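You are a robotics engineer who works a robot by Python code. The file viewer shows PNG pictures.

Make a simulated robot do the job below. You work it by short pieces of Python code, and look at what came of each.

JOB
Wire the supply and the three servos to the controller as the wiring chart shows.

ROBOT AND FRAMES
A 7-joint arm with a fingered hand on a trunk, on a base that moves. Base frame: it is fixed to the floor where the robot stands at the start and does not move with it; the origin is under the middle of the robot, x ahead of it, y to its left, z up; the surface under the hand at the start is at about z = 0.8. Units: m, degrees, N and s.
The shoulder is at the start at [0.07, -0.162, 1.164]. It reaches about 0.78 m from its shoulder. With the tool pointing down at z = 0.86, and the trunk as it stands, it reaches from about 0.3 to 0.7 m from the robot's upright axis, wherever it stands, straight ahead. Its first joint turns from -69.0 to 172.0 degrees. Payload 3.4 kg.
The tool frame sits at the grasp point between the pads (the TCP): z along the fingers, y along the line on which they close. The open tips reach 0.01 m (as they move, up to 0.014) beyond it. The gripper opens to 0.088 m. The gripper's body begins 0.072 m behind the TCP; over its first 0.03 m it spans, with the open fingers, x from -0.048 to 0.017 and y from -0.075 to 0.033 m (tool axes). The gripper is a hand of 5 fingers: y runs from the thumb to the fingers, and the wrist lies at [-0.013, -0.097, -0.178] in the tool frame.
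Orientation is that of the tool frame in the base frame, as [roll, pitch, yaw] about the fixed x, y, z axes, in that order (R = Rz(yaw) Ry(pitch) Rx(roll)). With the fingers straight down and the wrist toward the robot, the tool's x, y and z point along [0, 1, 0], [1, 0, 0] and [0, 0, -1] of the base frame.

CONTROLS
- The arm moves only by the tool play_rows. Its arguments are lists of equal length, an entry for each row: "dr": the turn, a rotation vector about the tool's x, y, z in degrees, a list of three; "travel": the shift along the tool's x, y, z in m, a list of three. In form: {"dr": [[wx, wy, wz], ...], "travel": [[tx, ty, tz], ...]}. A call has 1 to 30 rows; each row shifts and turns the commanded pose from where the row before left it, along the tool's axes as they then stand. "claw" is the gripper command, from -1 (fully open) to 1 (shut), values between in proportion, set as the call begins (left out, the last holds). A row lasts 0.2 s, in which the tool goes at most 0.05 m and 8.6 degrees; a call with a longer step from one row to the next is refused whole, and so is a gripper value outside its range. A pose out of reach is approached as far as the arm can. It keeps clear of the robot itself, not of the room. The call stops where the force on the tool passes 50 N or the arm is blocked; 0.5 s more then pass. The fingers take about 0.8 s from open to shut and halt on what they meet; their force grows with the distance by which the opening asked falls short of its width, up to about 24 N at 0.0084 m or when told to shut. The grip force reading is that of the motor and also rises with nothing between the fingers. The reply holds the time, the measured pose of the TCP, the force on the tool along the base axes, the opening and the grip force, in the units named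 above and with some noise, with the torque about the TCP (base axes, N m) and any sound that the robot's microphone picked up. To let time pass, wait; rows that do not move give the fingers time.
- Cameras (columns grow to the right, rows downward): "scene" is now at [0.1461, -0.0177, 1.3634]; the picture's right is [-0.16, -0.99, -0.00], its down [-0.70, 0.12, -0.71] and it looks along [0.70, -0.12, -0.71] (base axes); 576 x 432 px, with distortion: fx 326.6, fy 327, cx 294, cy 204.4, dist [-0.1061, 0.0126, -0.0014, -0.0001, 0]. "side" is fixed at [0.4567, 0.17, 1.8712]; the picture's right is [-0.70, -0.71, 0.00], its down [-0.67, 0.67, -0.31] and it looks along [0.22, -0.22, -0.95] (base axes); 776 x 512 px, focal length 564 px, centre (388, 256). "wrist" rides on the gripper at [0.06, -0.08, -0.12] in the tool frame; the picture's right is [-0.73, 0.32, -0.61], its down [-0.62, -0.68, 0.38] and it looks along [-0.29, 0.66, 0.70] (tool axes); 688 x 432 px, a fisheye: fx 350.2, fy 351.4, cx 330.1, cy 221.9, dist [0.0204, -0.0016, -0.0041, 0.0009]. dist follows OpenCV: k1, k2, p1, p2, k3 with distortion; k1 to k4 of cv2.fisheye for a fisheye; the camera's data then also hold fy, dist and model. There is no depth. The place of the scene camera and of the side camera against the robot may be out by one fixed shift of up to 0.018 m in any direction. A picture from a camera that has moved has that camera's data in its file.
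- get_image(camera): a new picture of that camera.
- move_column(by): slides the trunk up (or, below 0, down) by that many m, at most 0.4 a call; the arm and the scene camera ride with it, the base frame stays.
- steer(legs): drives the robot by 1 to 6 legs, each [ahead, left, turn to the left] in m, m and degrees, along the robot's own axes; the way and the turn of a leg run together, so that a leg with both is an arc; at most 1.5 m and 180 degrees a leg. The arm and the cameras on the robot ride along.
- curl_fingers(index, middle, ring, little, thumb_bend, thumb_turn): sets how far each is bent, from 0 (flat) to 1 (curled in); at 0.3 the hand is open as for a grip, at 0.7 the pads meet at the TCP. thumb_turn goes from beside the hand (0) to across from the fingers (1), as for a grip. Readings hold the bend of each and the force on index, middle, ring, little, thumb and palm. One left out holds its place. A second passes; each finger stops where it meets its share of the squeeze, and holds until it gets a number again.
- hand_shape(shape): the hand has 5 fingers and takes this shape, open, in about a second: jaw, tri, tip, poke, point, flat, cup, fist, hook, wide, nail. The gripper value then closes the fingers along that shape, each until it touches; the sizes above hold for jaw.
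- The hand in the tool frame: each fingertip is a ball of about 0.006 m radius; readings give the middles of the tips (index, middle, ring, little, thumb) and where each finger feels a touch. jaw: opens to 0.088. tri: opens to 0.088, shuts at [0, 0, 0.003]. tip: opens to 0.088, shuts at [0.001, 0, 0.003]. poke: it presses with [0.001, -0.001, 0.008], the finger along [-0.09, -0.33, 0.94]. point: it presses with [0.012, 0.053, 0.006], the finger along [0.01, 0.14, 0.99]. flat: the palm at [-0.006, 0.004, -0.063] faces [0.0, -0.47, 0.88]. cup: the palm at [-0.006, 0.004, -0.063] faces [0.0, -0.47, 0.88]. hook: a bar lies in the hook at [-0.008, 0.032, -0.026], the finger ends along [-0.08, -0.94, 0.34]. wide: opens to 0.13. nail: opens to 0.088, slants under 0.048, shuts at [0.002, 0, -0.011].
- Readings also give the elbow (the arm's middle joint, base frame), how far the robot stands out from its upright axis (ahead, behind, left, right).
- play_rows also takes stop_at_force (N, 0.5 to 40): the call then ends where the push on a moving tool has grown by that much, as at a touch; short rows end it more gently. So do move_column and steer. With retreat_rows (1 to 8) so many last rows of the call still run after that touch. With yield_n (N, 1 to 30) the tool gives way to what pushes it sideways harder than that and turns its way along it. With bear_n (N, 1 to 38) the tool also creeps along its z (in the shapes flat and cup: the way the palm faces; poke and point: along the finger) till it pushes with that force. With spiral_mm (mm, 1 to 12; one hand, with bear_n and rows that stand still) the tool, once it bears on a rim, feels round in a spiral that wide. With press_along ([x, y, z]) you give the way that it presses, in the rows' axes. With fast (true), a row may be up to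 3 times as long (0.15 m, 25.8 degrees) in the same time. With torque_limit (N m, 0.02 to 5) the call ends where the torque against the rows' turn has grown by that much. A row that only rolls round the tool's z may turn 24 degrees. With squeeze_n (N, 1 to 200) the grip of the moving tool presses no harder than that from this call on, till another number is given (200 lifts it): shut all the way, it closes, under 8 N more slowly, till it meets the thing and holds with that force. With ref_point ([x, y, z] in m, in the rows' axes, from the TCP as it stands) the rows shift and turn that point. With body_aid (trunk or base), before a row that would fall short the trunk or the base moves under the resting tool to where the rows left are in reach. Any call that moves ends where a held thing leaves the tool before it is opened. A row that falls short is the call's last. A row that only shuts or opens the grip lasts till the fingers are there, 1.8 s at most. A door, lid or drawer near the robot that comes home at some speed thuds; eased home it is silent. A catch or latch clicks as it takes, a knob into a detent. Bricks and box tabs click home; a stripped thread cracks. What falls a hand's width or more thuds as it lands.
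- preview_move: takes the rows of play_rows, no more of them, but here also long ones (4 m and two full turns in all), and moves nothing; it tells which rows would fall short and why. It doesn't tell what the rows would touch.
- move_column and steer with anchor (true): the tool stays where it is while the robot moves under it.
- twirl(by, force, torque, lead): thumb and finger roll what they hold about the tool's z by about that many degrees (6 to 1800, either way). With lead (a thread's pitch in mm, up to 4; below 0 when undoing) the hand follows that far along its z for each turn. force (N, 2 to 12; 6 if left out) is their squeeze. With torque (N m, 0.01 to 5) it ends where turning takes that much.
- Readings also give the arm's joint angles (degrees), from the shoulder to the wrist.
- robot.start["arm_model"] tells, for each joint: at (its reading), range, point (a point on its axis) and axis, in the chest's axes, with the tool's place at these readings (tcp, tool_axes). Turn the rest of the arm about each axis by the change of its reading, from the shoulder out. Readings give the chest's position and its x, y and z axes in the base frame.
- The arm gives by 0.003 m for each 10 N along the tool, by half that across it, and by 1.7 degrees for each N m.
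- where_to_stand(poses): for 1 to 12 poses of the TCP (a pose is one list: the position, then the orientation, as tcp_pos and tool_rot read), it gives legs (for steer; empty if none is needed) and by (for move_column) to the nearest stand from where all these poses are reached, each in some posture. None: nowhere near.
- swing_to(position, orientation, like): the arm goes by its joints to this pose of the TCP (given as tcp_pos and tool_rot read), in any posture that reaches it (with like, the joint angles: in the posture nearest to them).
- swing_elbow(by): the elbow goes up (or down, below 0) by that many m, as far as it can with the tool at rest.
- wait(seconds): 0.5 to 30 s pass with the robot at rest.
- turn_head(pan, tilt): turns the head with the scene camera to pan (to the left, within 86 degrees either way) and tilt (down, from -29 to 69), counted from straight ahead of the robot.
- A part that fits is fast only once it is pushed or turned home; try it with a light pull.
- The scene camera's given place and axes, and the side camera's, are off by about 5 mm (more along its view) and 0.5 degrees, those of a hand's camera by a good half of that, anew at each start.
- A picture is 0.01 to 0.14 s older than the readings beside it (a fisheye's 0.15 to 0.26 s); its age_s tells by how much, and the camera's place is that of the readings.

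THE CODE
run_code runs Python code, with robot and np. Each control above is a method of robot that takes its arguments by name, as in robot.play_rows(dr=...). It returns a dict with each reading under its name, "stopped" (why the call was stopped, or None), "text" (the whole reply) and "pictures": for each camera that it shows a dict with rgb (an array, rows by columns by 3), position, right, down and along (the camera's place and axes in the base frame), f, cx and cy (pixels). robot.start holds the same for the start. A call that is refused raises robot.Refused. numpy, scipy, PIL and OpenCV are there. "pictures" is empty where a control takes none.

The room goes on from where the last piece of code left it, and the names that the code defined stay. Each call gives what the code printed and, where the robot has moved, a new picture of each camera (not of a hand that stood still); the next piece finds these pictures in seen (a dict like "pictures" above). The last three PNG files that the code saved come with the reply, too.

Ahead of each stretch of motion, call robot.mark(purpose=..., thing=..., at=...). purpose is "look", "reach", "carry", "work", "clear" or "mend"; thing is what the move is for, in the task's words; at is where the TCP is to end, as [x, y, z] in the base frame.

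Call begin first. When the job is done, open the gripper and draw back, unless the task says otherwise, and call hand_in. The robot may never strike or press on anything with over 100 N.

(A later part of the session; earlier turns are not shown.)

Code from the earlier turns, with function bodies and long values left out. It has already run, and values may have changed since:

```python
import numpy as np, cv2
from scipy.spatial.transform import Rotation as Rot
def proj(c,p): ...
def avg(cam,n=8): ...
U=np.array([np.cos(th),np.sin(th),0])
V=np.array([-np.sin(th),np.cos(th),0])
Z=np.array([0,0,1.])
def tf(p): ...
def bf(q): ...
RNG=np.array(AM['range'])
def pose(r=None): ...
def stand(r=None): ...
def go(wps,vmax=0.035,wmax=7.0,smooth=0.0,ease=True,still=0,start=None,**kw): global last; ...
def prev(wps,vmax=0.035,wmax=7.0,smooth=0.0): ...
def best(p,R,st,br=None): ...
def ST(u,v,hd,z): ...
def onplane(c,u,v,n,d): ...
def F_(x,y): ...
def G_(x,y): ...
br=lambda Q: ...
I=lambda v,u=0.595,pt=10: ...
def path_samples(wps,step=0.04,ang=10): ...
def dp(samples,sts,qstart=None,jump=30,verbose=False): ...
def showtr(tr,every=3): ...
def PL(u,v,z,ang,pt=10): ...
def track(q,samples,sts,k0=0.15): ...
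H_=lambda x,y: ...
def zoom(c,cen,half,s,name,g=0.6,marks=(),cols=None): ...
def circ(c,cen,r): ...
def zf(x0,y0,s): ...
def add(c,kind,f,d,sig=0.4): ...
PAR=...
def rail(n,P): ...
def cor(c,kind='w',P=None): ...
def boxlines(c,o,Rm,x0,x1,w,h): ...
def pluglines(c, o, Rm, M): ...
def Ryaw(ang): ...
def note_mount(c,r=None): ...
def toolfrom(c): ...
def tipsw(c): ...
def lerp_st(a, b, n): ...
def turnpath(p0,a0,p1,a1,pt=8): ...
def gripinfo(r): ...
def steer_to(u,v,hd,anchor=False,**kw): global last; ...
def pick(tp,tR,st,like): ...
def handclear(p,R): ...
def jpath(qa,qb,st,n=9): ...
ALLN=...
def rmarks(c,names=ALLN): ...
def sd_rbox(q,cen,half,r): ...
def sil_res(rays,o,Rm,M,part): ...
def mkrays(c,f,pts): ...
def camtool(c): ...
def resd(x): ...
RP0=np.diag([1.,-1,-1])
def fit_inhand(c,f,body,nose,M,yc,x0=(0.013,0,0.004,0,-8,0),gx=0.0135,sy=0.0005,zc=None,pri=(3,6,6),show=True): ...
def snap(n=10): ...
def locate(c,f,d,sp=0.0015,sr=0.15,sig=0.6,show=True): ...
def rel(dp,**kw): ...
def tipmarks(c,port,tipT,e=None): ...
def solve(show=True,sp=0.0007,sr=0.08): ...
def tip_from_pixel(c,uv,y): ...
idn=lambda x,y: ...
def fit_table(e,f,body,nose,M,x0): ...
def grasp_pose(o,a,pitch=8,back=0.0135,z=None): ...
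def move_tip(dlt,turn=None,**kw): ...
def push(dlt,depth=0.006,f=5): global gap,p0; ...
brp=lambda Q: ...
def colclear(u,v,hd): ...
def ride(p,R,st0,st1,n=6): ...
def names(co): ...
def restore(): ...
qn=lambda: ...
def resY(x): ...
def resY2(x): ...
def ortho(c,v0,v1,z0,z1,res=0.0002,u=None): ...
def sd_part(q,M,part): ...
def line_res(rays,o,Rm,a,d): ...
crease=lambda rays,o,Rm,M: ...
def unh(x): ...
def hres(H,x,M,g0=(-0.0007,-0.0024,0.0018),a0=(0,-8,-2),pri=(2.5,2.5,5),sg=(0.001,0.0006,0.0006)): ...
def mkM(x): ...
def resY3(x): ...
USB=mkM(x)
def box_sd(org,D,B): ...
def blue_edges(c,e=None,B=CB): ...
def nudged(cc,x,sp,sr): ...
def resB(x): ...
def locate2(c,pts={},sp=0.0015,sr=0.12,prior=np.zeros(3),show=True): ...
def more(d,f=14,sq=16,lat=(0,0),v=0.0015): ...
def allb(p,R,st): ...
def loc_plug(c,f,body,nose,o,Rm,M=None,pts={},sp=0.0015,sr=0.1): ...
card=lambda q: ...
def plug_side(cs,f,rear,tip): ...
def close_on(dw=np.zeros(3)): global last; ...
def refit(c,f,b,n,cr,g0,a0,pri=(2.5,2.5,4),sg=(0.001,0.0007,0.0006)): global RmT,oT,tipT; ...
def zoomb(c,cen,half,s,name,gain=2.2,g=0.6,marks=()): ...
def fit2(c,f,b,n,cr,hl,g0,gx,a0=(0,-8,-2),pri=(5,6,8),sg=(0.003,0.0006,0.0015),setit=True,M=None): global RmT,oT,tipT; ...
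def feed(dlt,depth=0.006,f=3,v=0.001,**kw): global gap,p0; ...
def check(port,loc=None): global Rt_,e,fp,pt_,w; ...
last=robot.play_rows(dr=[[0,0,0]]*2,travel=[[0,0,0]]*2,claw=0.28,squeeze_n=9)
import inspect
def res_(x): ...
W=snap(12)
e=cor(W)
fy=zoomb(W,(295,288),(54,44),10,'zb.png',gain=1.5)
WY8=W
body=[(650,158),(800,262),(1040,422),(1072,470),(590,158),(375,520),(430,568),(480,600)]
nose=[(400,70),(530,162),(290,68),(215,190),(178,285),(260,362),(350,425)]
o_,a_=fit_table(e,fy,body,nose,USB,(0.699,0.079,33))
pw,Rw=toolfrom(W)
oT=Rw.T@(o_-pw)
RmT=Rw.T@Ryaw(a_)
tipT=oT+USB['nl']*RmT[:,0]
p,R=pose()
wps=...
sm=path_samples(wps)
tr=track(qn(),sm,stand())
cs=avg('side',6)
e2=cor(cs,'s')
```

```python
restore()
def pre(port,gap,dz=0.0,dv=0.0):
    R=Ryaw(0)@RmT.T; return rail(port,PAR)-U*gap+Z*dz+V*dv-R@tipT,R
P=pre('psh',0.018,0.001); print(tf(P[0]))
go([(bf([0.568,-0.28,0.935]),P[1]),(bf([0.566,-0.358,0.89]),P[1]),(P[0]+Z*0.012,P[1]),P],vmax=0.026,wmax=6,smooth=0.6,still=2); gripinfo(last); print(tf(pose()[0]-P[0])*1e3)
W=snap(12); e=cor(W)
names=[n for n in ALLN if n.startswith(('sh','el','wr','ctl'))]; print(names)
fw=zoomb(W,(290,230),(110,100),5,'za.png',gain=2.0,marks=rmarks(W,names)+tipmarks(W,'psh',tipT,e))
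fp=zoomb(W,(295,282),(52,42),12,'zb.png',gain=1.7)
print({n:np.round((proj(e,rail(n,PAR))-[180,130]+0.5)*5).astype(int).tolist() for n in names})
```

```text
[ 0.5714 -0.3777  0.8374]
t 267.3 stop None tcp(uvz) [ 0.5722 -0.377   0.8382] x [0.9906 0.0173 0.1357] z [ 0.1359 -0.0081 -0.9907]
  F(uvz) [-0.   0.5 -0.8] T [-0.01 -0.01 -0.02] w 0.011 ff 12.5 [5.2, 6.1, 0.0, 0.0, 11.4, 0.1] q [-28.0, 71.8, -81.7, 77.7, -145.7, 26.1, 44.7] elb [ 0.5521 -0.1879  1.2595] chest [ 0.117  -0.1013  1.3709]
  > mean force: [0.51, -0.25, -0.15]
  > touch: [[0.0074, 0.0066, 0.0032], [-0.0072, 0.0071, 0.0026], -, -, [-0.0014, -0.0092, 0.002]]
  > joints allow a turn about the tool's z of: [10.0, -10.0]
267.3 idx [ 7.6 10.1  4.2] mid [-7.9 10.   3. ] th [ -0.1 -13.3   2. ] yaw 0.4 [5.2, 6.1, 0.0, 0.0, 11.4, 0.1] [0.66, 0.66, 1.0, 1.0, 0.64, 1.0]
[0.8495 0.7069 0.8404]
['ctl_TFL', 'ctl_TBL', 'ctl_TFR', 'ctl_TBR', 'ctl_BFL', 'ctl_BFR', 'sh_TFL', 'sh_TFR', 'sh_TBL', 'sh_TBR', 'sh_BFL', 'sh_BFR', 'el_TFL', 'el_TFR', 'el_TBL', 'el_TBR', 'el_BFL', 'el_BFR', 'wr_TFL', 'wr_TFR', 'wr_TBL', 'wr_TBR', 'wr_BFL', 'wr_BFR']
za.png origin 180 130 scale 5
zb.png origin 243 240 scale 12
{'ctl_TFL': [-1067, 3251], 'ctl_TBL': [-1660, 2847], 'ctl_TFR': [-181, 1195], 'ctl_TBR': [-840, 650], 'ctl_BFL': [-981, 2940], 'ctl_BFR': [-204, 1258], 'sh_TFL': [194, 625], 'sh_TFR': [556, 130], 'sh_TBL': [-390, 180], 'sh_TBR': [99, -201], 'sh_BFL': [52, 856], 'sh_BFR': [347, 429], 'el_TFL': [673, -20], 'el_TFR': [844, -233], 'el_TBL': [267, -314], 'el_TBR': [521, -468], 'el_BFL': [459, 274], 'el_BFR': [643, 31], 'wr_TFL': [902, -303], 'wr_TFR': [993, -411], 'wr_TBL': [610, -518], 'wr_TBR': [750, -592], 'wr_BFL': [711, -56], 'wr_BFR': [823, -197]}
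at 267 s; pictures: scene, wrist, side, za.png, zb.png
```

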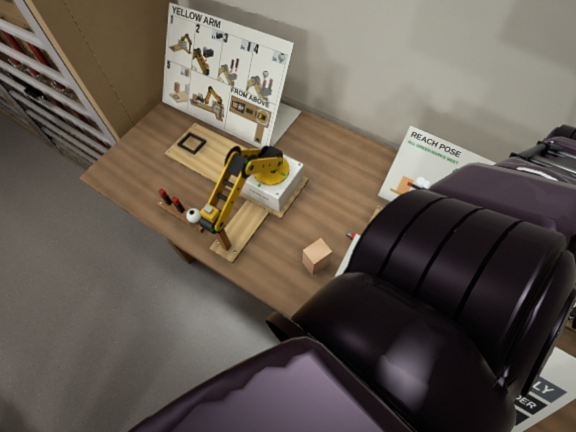

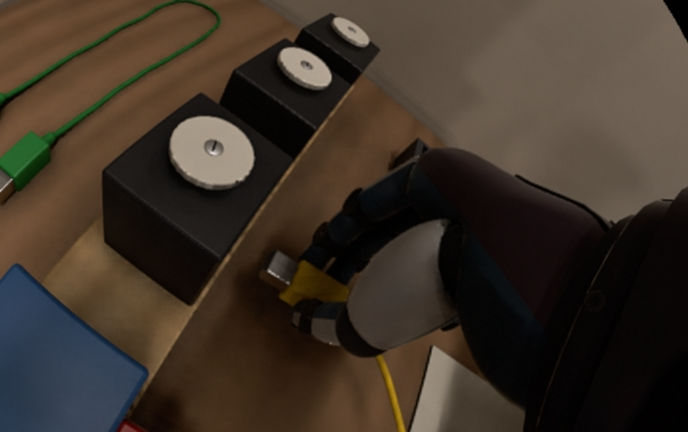

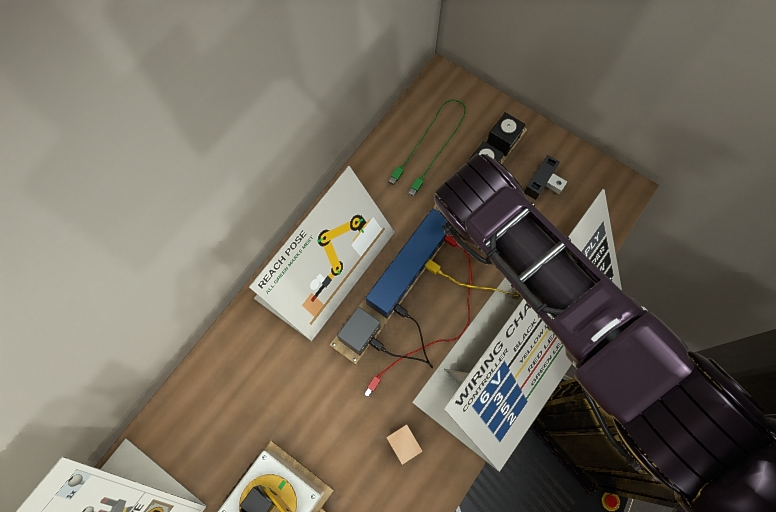

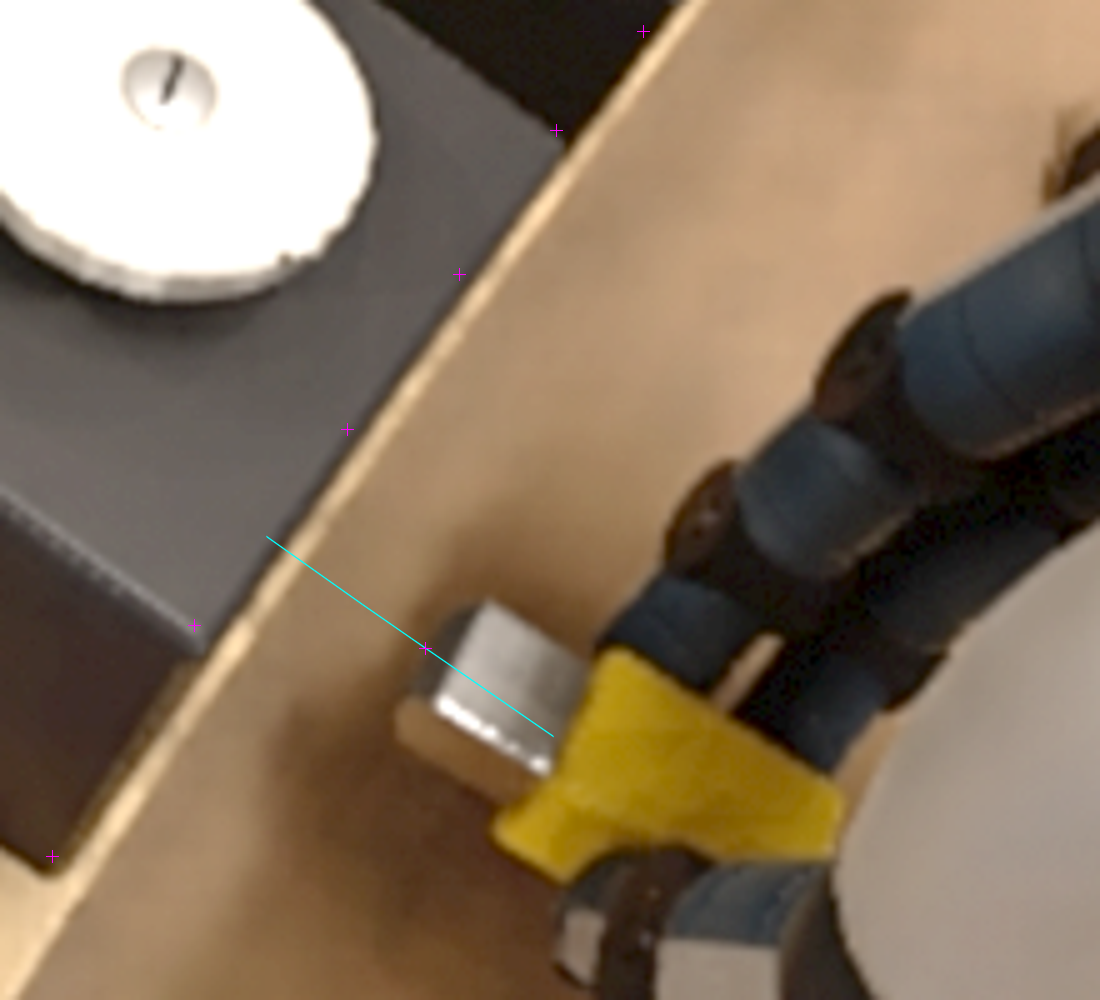

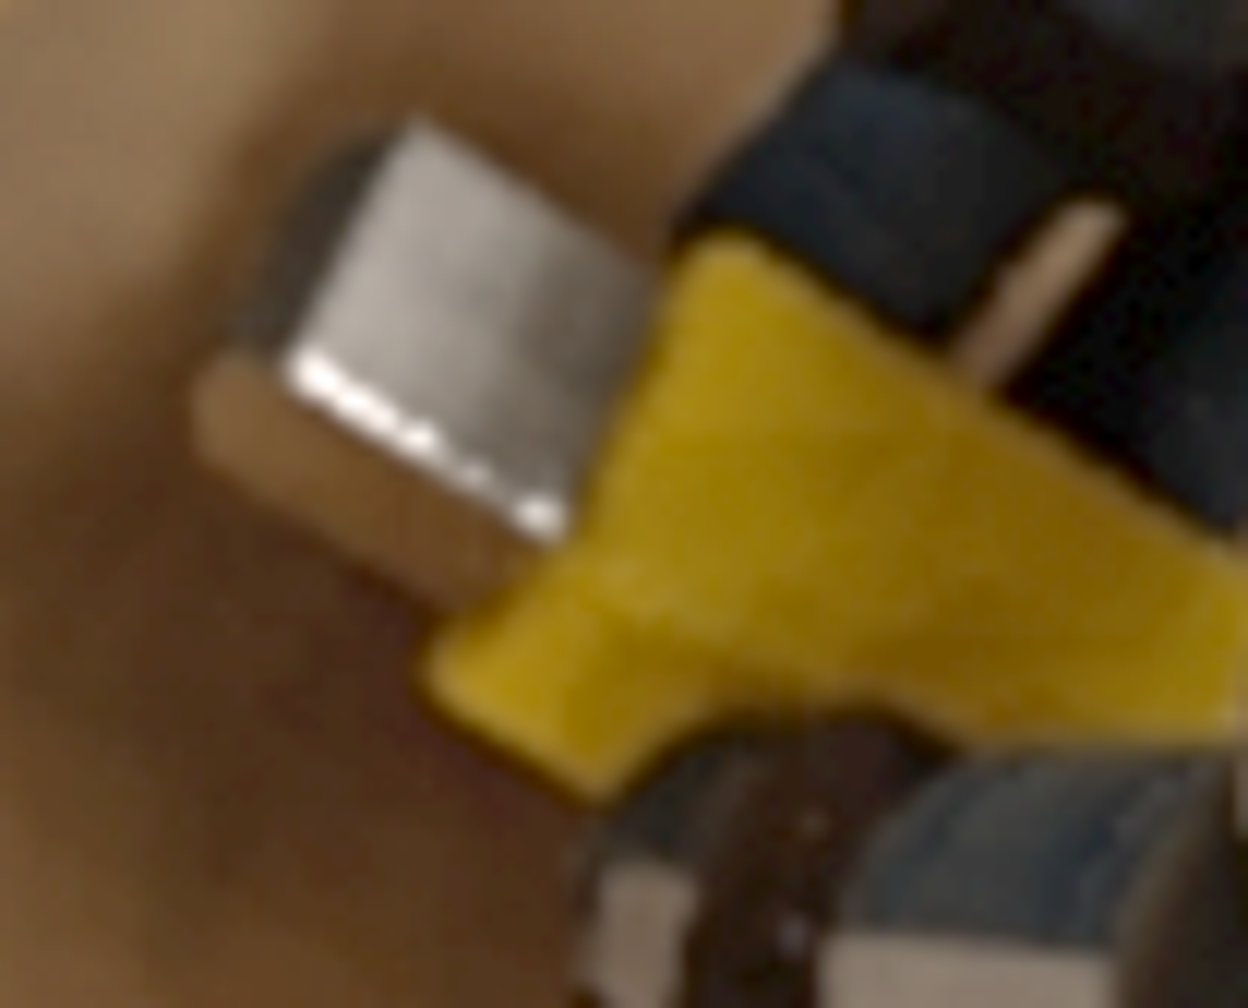

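```python
restore()
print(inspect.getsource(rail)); print({k:round(float(v),4) for k,v in PAR.items()})
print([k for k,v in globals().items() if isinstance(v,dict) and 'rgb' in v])
WS1=W
fw=zoomb(W,(190,200),(125,115),5,'za.png',gain=2.5,marks=rmarks(W,names+['f_horn']))
fw2=zoomb(W,(300,70),(90,65),7,'zb.png',gain=2.5,marks=rmarks(W,names))
fw3=zoomb(W,(90,345),(90,87),6,'zc.png',gain=2.5,marks=rmarks(W,names))
```

```text
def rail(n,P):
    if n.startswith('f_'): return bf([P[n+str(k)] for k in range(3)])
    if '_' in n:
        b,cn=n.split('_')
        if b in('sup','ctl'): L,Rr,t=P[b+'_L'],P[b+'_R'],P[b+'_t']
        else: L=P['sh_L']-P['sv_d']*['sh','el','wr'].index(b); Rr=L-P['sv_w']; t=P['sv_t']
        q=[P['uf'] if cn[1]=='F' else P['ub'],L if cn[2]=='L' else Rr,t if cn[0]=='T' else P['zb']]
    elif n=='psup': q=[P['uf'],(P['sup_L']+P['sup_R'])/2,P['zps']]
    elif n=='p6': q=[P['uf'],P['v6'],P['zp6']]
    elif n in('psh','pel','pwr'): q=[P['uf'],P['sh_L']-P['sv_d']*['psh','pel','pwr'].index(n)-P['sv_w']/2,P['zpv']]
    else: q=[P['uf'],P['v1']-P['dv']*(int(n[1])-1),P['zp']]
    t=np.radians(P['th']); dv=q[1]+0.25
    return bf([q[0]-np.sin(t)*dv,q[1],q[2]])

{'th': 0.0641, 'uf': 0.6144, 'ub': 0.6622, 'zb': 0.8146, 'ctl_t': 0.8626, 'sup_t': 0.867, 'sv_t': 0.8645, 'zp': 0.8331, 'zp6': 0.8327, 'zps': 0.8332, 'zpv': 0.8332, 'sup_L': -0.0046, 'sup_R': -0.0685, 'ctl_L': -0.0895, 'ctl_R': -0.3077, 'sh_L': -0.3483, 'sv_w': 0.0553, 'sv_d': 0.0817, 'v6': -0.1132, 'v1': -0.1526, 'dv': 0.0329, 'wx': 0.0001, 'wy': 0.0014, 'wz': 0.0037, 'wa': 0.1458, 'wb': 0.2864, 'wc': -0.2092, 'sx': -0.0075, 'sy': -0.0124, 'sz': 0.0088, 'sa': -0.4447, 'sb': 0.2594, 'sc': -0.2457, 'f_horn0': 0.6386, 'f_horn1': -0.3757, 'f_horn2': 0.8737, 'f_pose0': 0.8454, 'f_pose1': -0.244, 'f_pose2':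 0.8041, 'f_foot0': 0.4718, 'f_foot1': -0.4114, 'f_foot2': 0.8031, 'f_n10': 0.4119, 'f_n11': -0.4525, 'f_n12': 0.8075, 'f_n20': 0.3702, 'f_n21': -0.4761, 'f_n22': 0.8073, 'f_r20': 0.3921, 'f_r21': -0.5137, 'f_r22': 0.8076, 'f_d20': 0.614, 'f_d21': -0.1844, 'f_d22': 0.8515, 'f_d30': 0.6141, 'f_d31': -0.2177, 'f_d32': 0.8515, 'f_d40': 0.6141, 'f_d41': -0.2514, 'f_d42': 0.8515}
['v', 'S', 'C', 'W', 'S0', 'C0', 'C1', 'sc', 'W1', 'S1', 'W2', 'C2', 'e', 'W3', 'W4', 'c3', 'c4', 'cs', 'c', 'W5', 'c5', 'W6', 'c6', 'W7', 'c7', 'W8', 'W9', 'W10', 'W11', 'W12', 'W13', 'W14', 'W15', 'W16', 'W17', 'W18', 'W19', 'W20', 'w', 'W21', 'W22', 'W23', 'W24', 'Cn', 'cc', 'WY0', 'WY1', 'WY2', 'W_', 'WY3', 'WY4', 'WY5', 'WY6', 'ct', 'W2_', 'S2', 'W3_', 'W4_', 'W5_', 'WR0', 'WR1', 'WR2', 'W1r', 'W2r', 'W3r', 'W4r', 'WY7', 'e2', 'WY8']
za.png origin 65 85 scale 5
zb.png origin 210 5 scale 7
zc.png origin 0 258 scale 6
at 267 s; pictures: za.png, zb.png, zc.png
```

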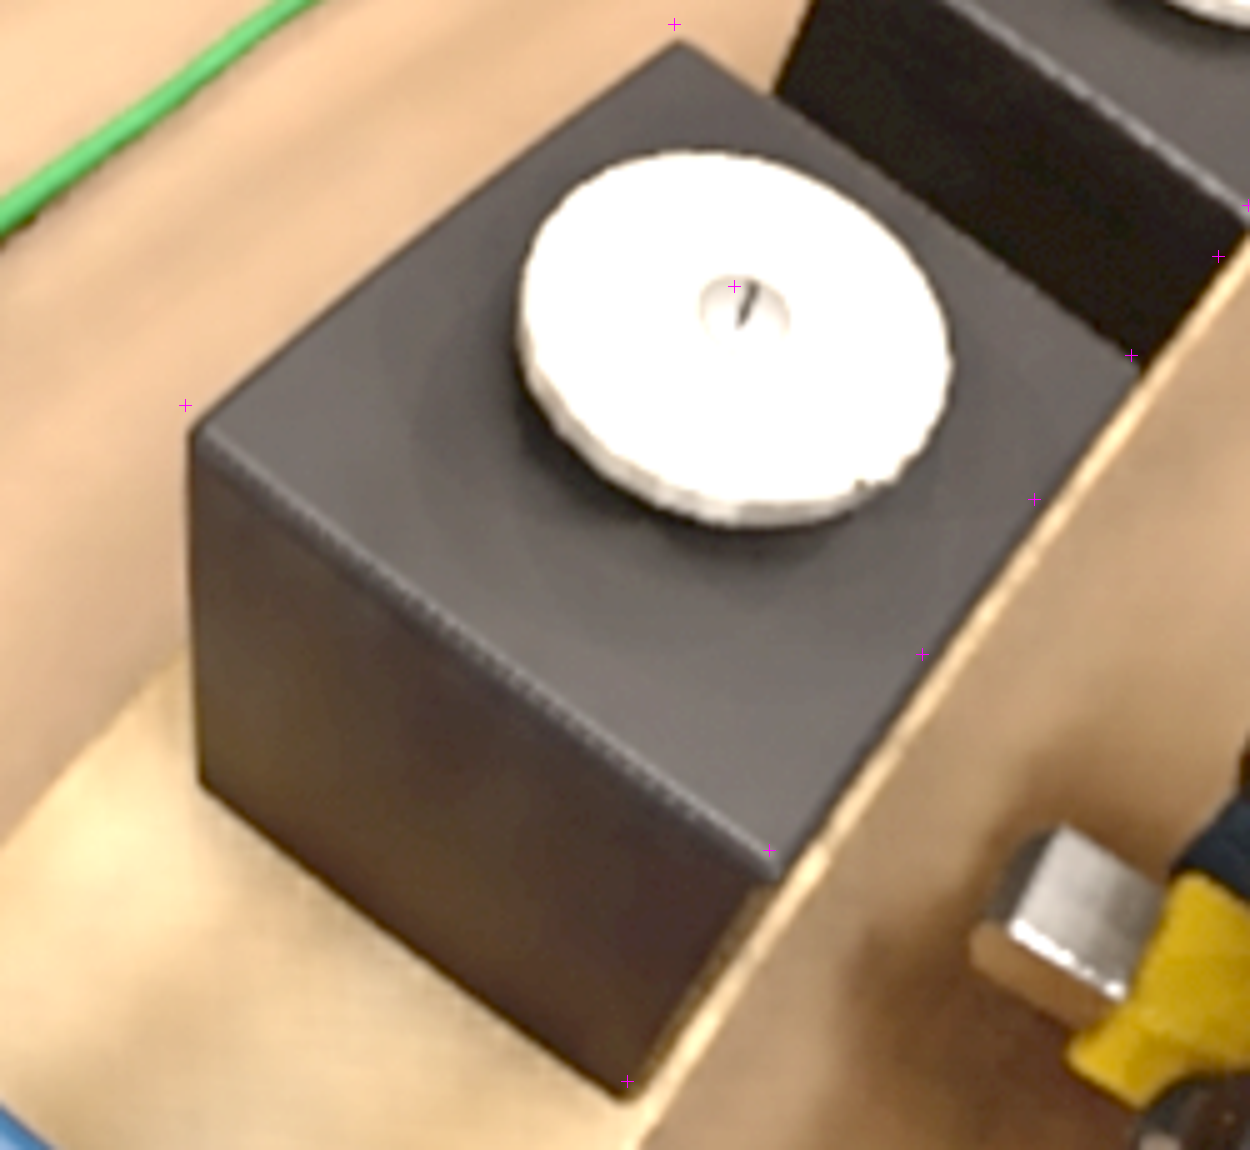

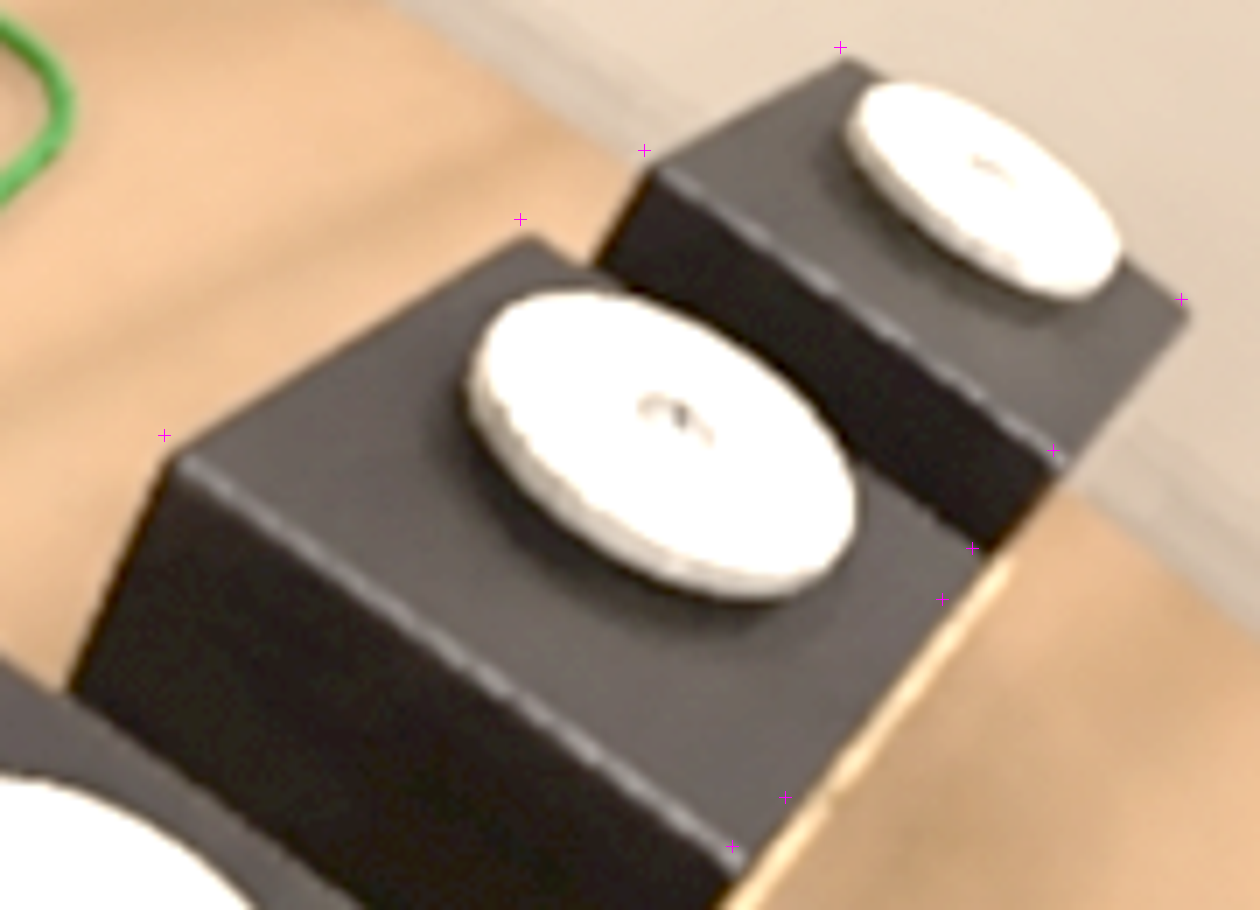

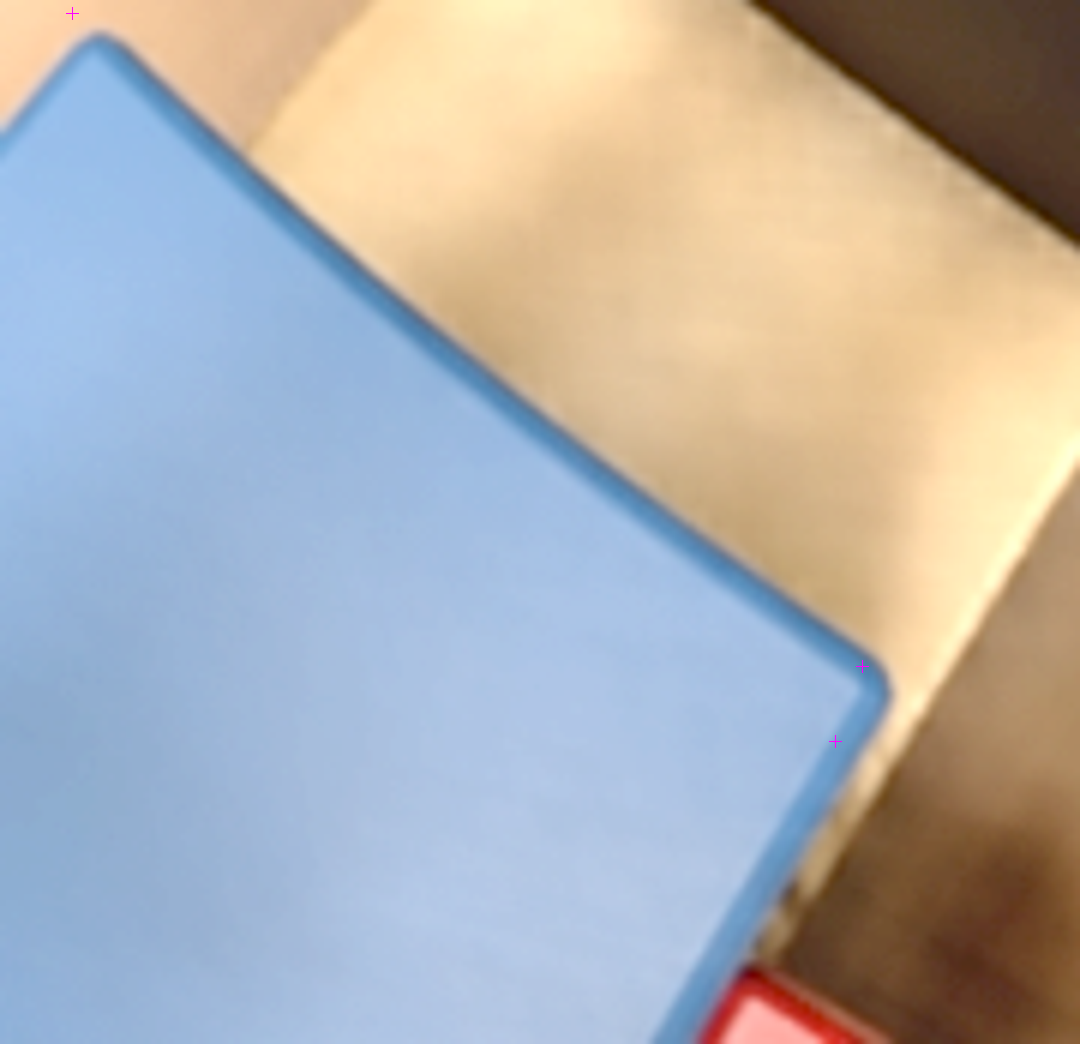

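```python
restore()
pts={n:np.array(fw(*xy)) for n,xy in dict(sh_TBR=(680,37),sh_TBL=(191,423),sh_TFL=(781,876),sh_TFR=(1142,372),sh_BFL=(630,1108),sh_BBL=(199,784)).items()}
pts.update({n:np.array(fw2(*xy)) for n,xy in dict(el_TBL=(171,454),el_TBR=(528,229),el_TFL=(745,868),el_TFR=(985,560),wr_TBL=(652,162),wr_TBR=(846,54),wr_TFR=(1194,314),wr_TFL=(1066,467)).items()})
e,pt_,Rt_=locate2(W,pts,sp=0.003,sr=0.2)
print({n:(proj(e,rail(n,PAR))-uv).round(1).tolist() for n,uv in pts.items()})
e1,pt1,Rt1=locate(W,idn if False else (lambda x,y:np.array([x,y])),pts,sp=0.003,sr=0.2)
e3,pt3,Rt3=locate2(W,{},sp=0.003,sr=0.2)
print('on-table tip',tipT)
tip0,oT0,RmT0=tipT.copy(),oT.copy(),RmT.copy()
for p_,R_ in ((pt_,Rt_),(pt1,Rt1),(pt3,Rt3)): print('tip to port',tf(rail('psh',PAR)-(p_+R_@tipT))*1e3)
fp=zoomb(W,(295,282),(52,42),12,'zb.png',gain=1.7,marks=pluglines(camtool(W),oT,RmT,USB))
_=zoomb(WY8,(295,282),(52,42),12,'za.png',gain=1.7,marks=pluglines(camtool(W),oT,RmT,USB))
```

```text
10 edge pts; shift uvz mm [ 1.29 -0.56  0.24] turn [-0.01 -0.02  0.05] rms 0.84
{'sh_TBR': [0.3, 0.2], 'sh_TBL': [0.6, 0.3], 'sh_TFL': [0.0, -0.9], 'sh_TFR': [-0.3, -0.1], 'sh_BFL': [1.2, -2.2], 'sh_BBL': [0.4, -2.8], 'el_TBL': [0.5, -0.1], 'el_TBR': [0.2, 0.7], 'el_TFL': [-0.1, -0.2], 'el_TFR': [-0.4, 0.6], 'wr_TBL': [0.1, 0.2], 'wr_TBR': [0.3, 0.5], 'wr_TFR': [-0.7, -0.4], 'wr_TFL': [-0.5, -0.4]}
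camera shift uvz mm [ 1.38 -1.16 -0.78] turn [-0.13 -0.14  0.02] res px [-0.1  0.1 -0.7  0.8  0.   0.3  0.   0.1  1.  -0.7 -0.5 -1.7  0.3 -0.3
  0.2  0.5  0.3 -0.2 -0.1  0.5  0.1  0.1  0.3  0.5 -0.5 -0.4 -0.2 -0.4]
10 edge pts; shift uvz mm [-0.   -0.47  0.05] turn [-0.    0.    0.01] rms 0.05
on-table tip [ 0.0245 -0.0014  0.0066]
tip to port [14.9492 -0.2947 -1.6442]
tip to port [14.6935  0.5898 -0.7821]
tip to port [16.3512 -0.4235 -1.4507]
zb.png origin 243 240 scale 12
za.png origin 243 240 scale 12
at 267 s; pictures: zb.png, za.png
```

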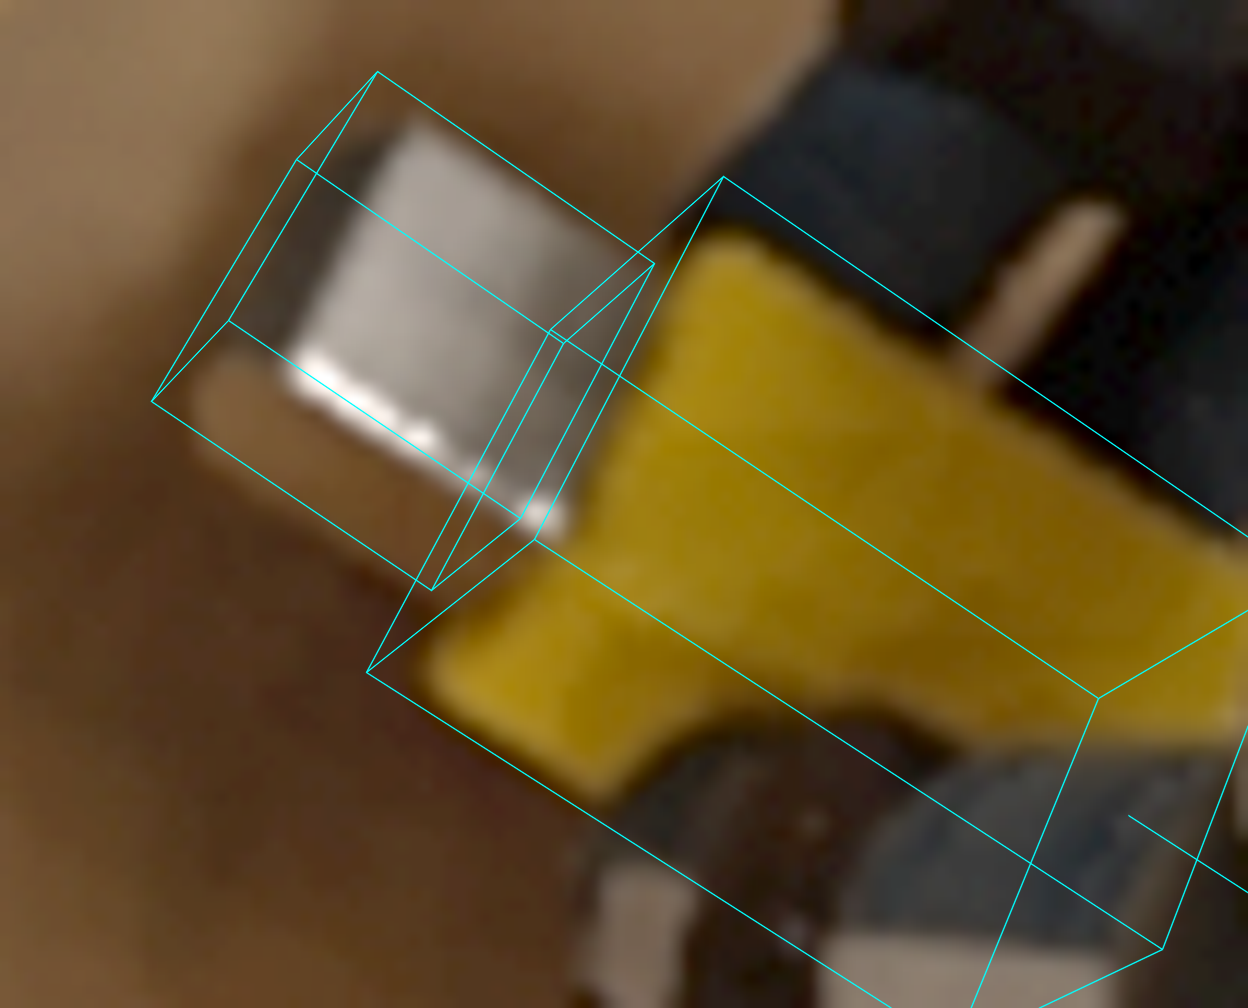

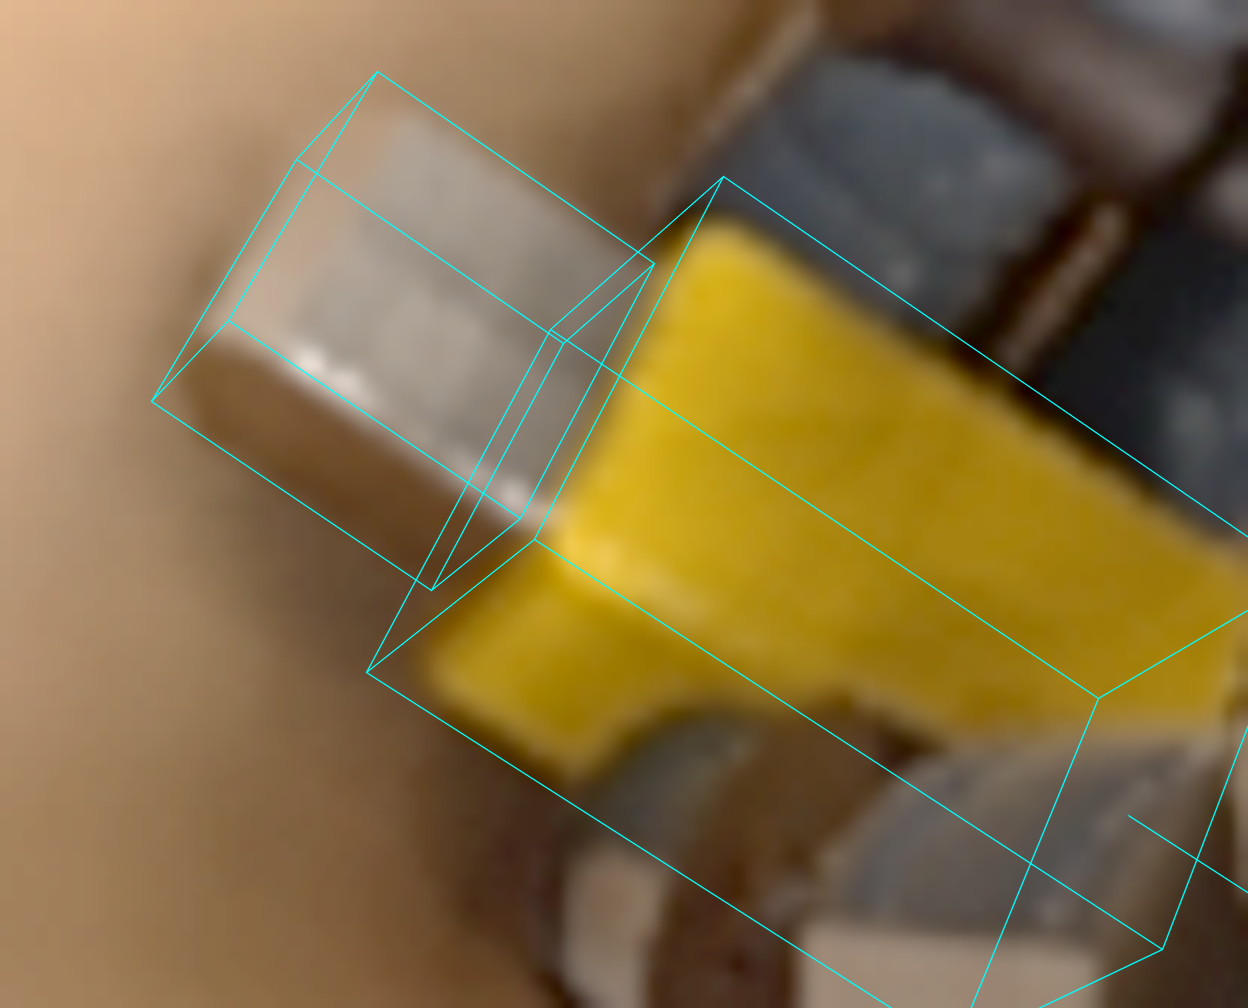

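```python
restore()
b=[(760,240),(900,332),(1050,425),(1230,542),(690,238),(426,670),(500,742),(585,798)]
n=[(450,130),(620,255),(330,160),(255,280),(190,410),(290,522),(420,600)]
cr=[(395,160),(345,255),(300,335)]
hl=[(318,372),(375,408),(425,437),(540,513)]
for a0,pri in (((3.6,-8,0),(3,3,3)),((3.6,-8,-2),(3,1,3)),((3.6,-11,0),(3,3,1))):
    s=fit2(W,fp,b,n,cr,hl,(-0.0018,-0.0018,0.0029),0.0145,a0=a0,pri=pri,sg=(0.001,0.0005,0.0006))
    print('   tip to port',tf(rail('psh',PAR)-(pt_+Rt_@tipT))*1e3, 'axis',tf(Rt_@RmT[:,0]).round(3))
print(Rot.from_matrix(RmT0@RP0.T).as_euler('xyz',degrees=True))
```

```text
[12.1 -2.1  4.5  6.1 -9.8  0.1] ± [0.2 0.4 0.6 1.  0.9 0.6] rms 1.25 grip [-0.0022 -0.0022  0.002 ] tip [ 0.024  -0.0021  0.0065]
   tip to port [15.4891 -0.9575 -1.5811] axis [ 0.999  0.014 -0.034]
[12.2 -2.3  4.2  6.2 -8.8 -0.4] ± [0.2 0.4 0.6 1.  0.7 0.6] rms 1.25 grip [-0.0021 -0.0022  0.002 ] tip [ 0.0242 -0.0024  0.0061]
   tip to port [15.3952 -1.2339 -2.0436] axis [ 1.     0.023 -0.017]
[ 12.1  -2.1   4.5   6.3 -10.    0.2] ± [0.2 0.4 0.6 1.1 0.9 0.5] rms 1.25 grip [-0.0022 -0.0022  0.002 ] tip [ 0.024  -0.0021  0.0066]
   tip to port [15.511  -0.9623 -1.5315] axis [ 0.999  0.013 -0.038]
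[ 0.0673 -7.8782  0.8695]
at 267 s; pictures: none, as the robot has not moved
```

```python
restore()
RmT=Rot.from_euler('xyz',[1.5,-9.5,0.0],degrees=True).as_matrix()@RP0; tipT=np.array([0.0241,-0.0021,0.0064]); oT=tipT-USB['nl']*RmT[:,0]
d=rail('psh',PAR)-(pt_+Rt_@tipT); print(tf(d)*1e3)
turn=Ryaw(0)@(Rt_@RmT).T; print(tf(Rot.from_matrix(turn).as_rotvec(degrees=True)))
robot.mark(purpose='work',thing='push the yellow plug into the SHOULDER servo',at=[float(x) for x in pose()[0]+d+U*0.012])
move_tip(d-U*0.004+Z*0.0004+V*0.0002,turn,vmax=0.004,ease=False,still=2); gripinfo(last)
W=snap(12); e=cor(W)
fw=zoomb(W,(210,205),(125,115),5,'za.png',gain=2.5,marks=rmarks(W,names+['sh_BBL']))
fw2=zoomb(W,(310,75),(90,65),7,'zb.png',gain=2.5,marks=rmarks(W,names))
fp=zoomb(W,(295,282),(52,42),12,'zc.png',gain=1.7,marks=pluglines(camtool(W),oT,RmT,USB))
```

```text
[15.4001 -0.955  -1.7328]
[-0.8918 -1.6786 -0.9016]
t 268.4 stop None tcp(uvz) [ 0.5817 -0.3776  0.835 ] x [0.9857 0.0052 0.1685] z [ 0.1686 -0.0201 -0.9855]
  F(uvz) [ 0.9 -0.2 -0.5] T [-0.03 -0.04 -0.04] w 0.011 ff 12.1 [5.6, 5.8, 0.0, 0.0, 11.5, 0.1] q [-27.0, 71.1, -81.8, 75.8, -143.3, 26.8, 43.7] elb [ 0.5512 -0.1898  1.2552] chest [ 0.117  -0.1013  1.3709]
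  > mean force: [0.02, -0.07, -0.09]
  > touch: [[0.0076, 0.0068, 0.0029], [-0.0073, 0.0078, 0.0026], -, -, [-0.0001, -0.0083, 0.002]]
  > joints allow a turn about the tool's z of: [10.0, -10.0]
268.4 idx [ 7.6 10.1  4.2] mid [-7.9 10.   3. ] th [ -0.1 -13.3   2. ] yaw 0.4 [5.6, 5.8, 0.0, 0.0, 11.5, 0.1] [0.66, 0.66, 1.0, 1.0, 0.64, 1.0]
za.png origin 85 90 scale 5
zb.png origin 220 10 scale 7
zc.png origin 243 240 scale 12
at 268 s; pictures: scene, wrist, side, za.png, zb.png, zc.png
```

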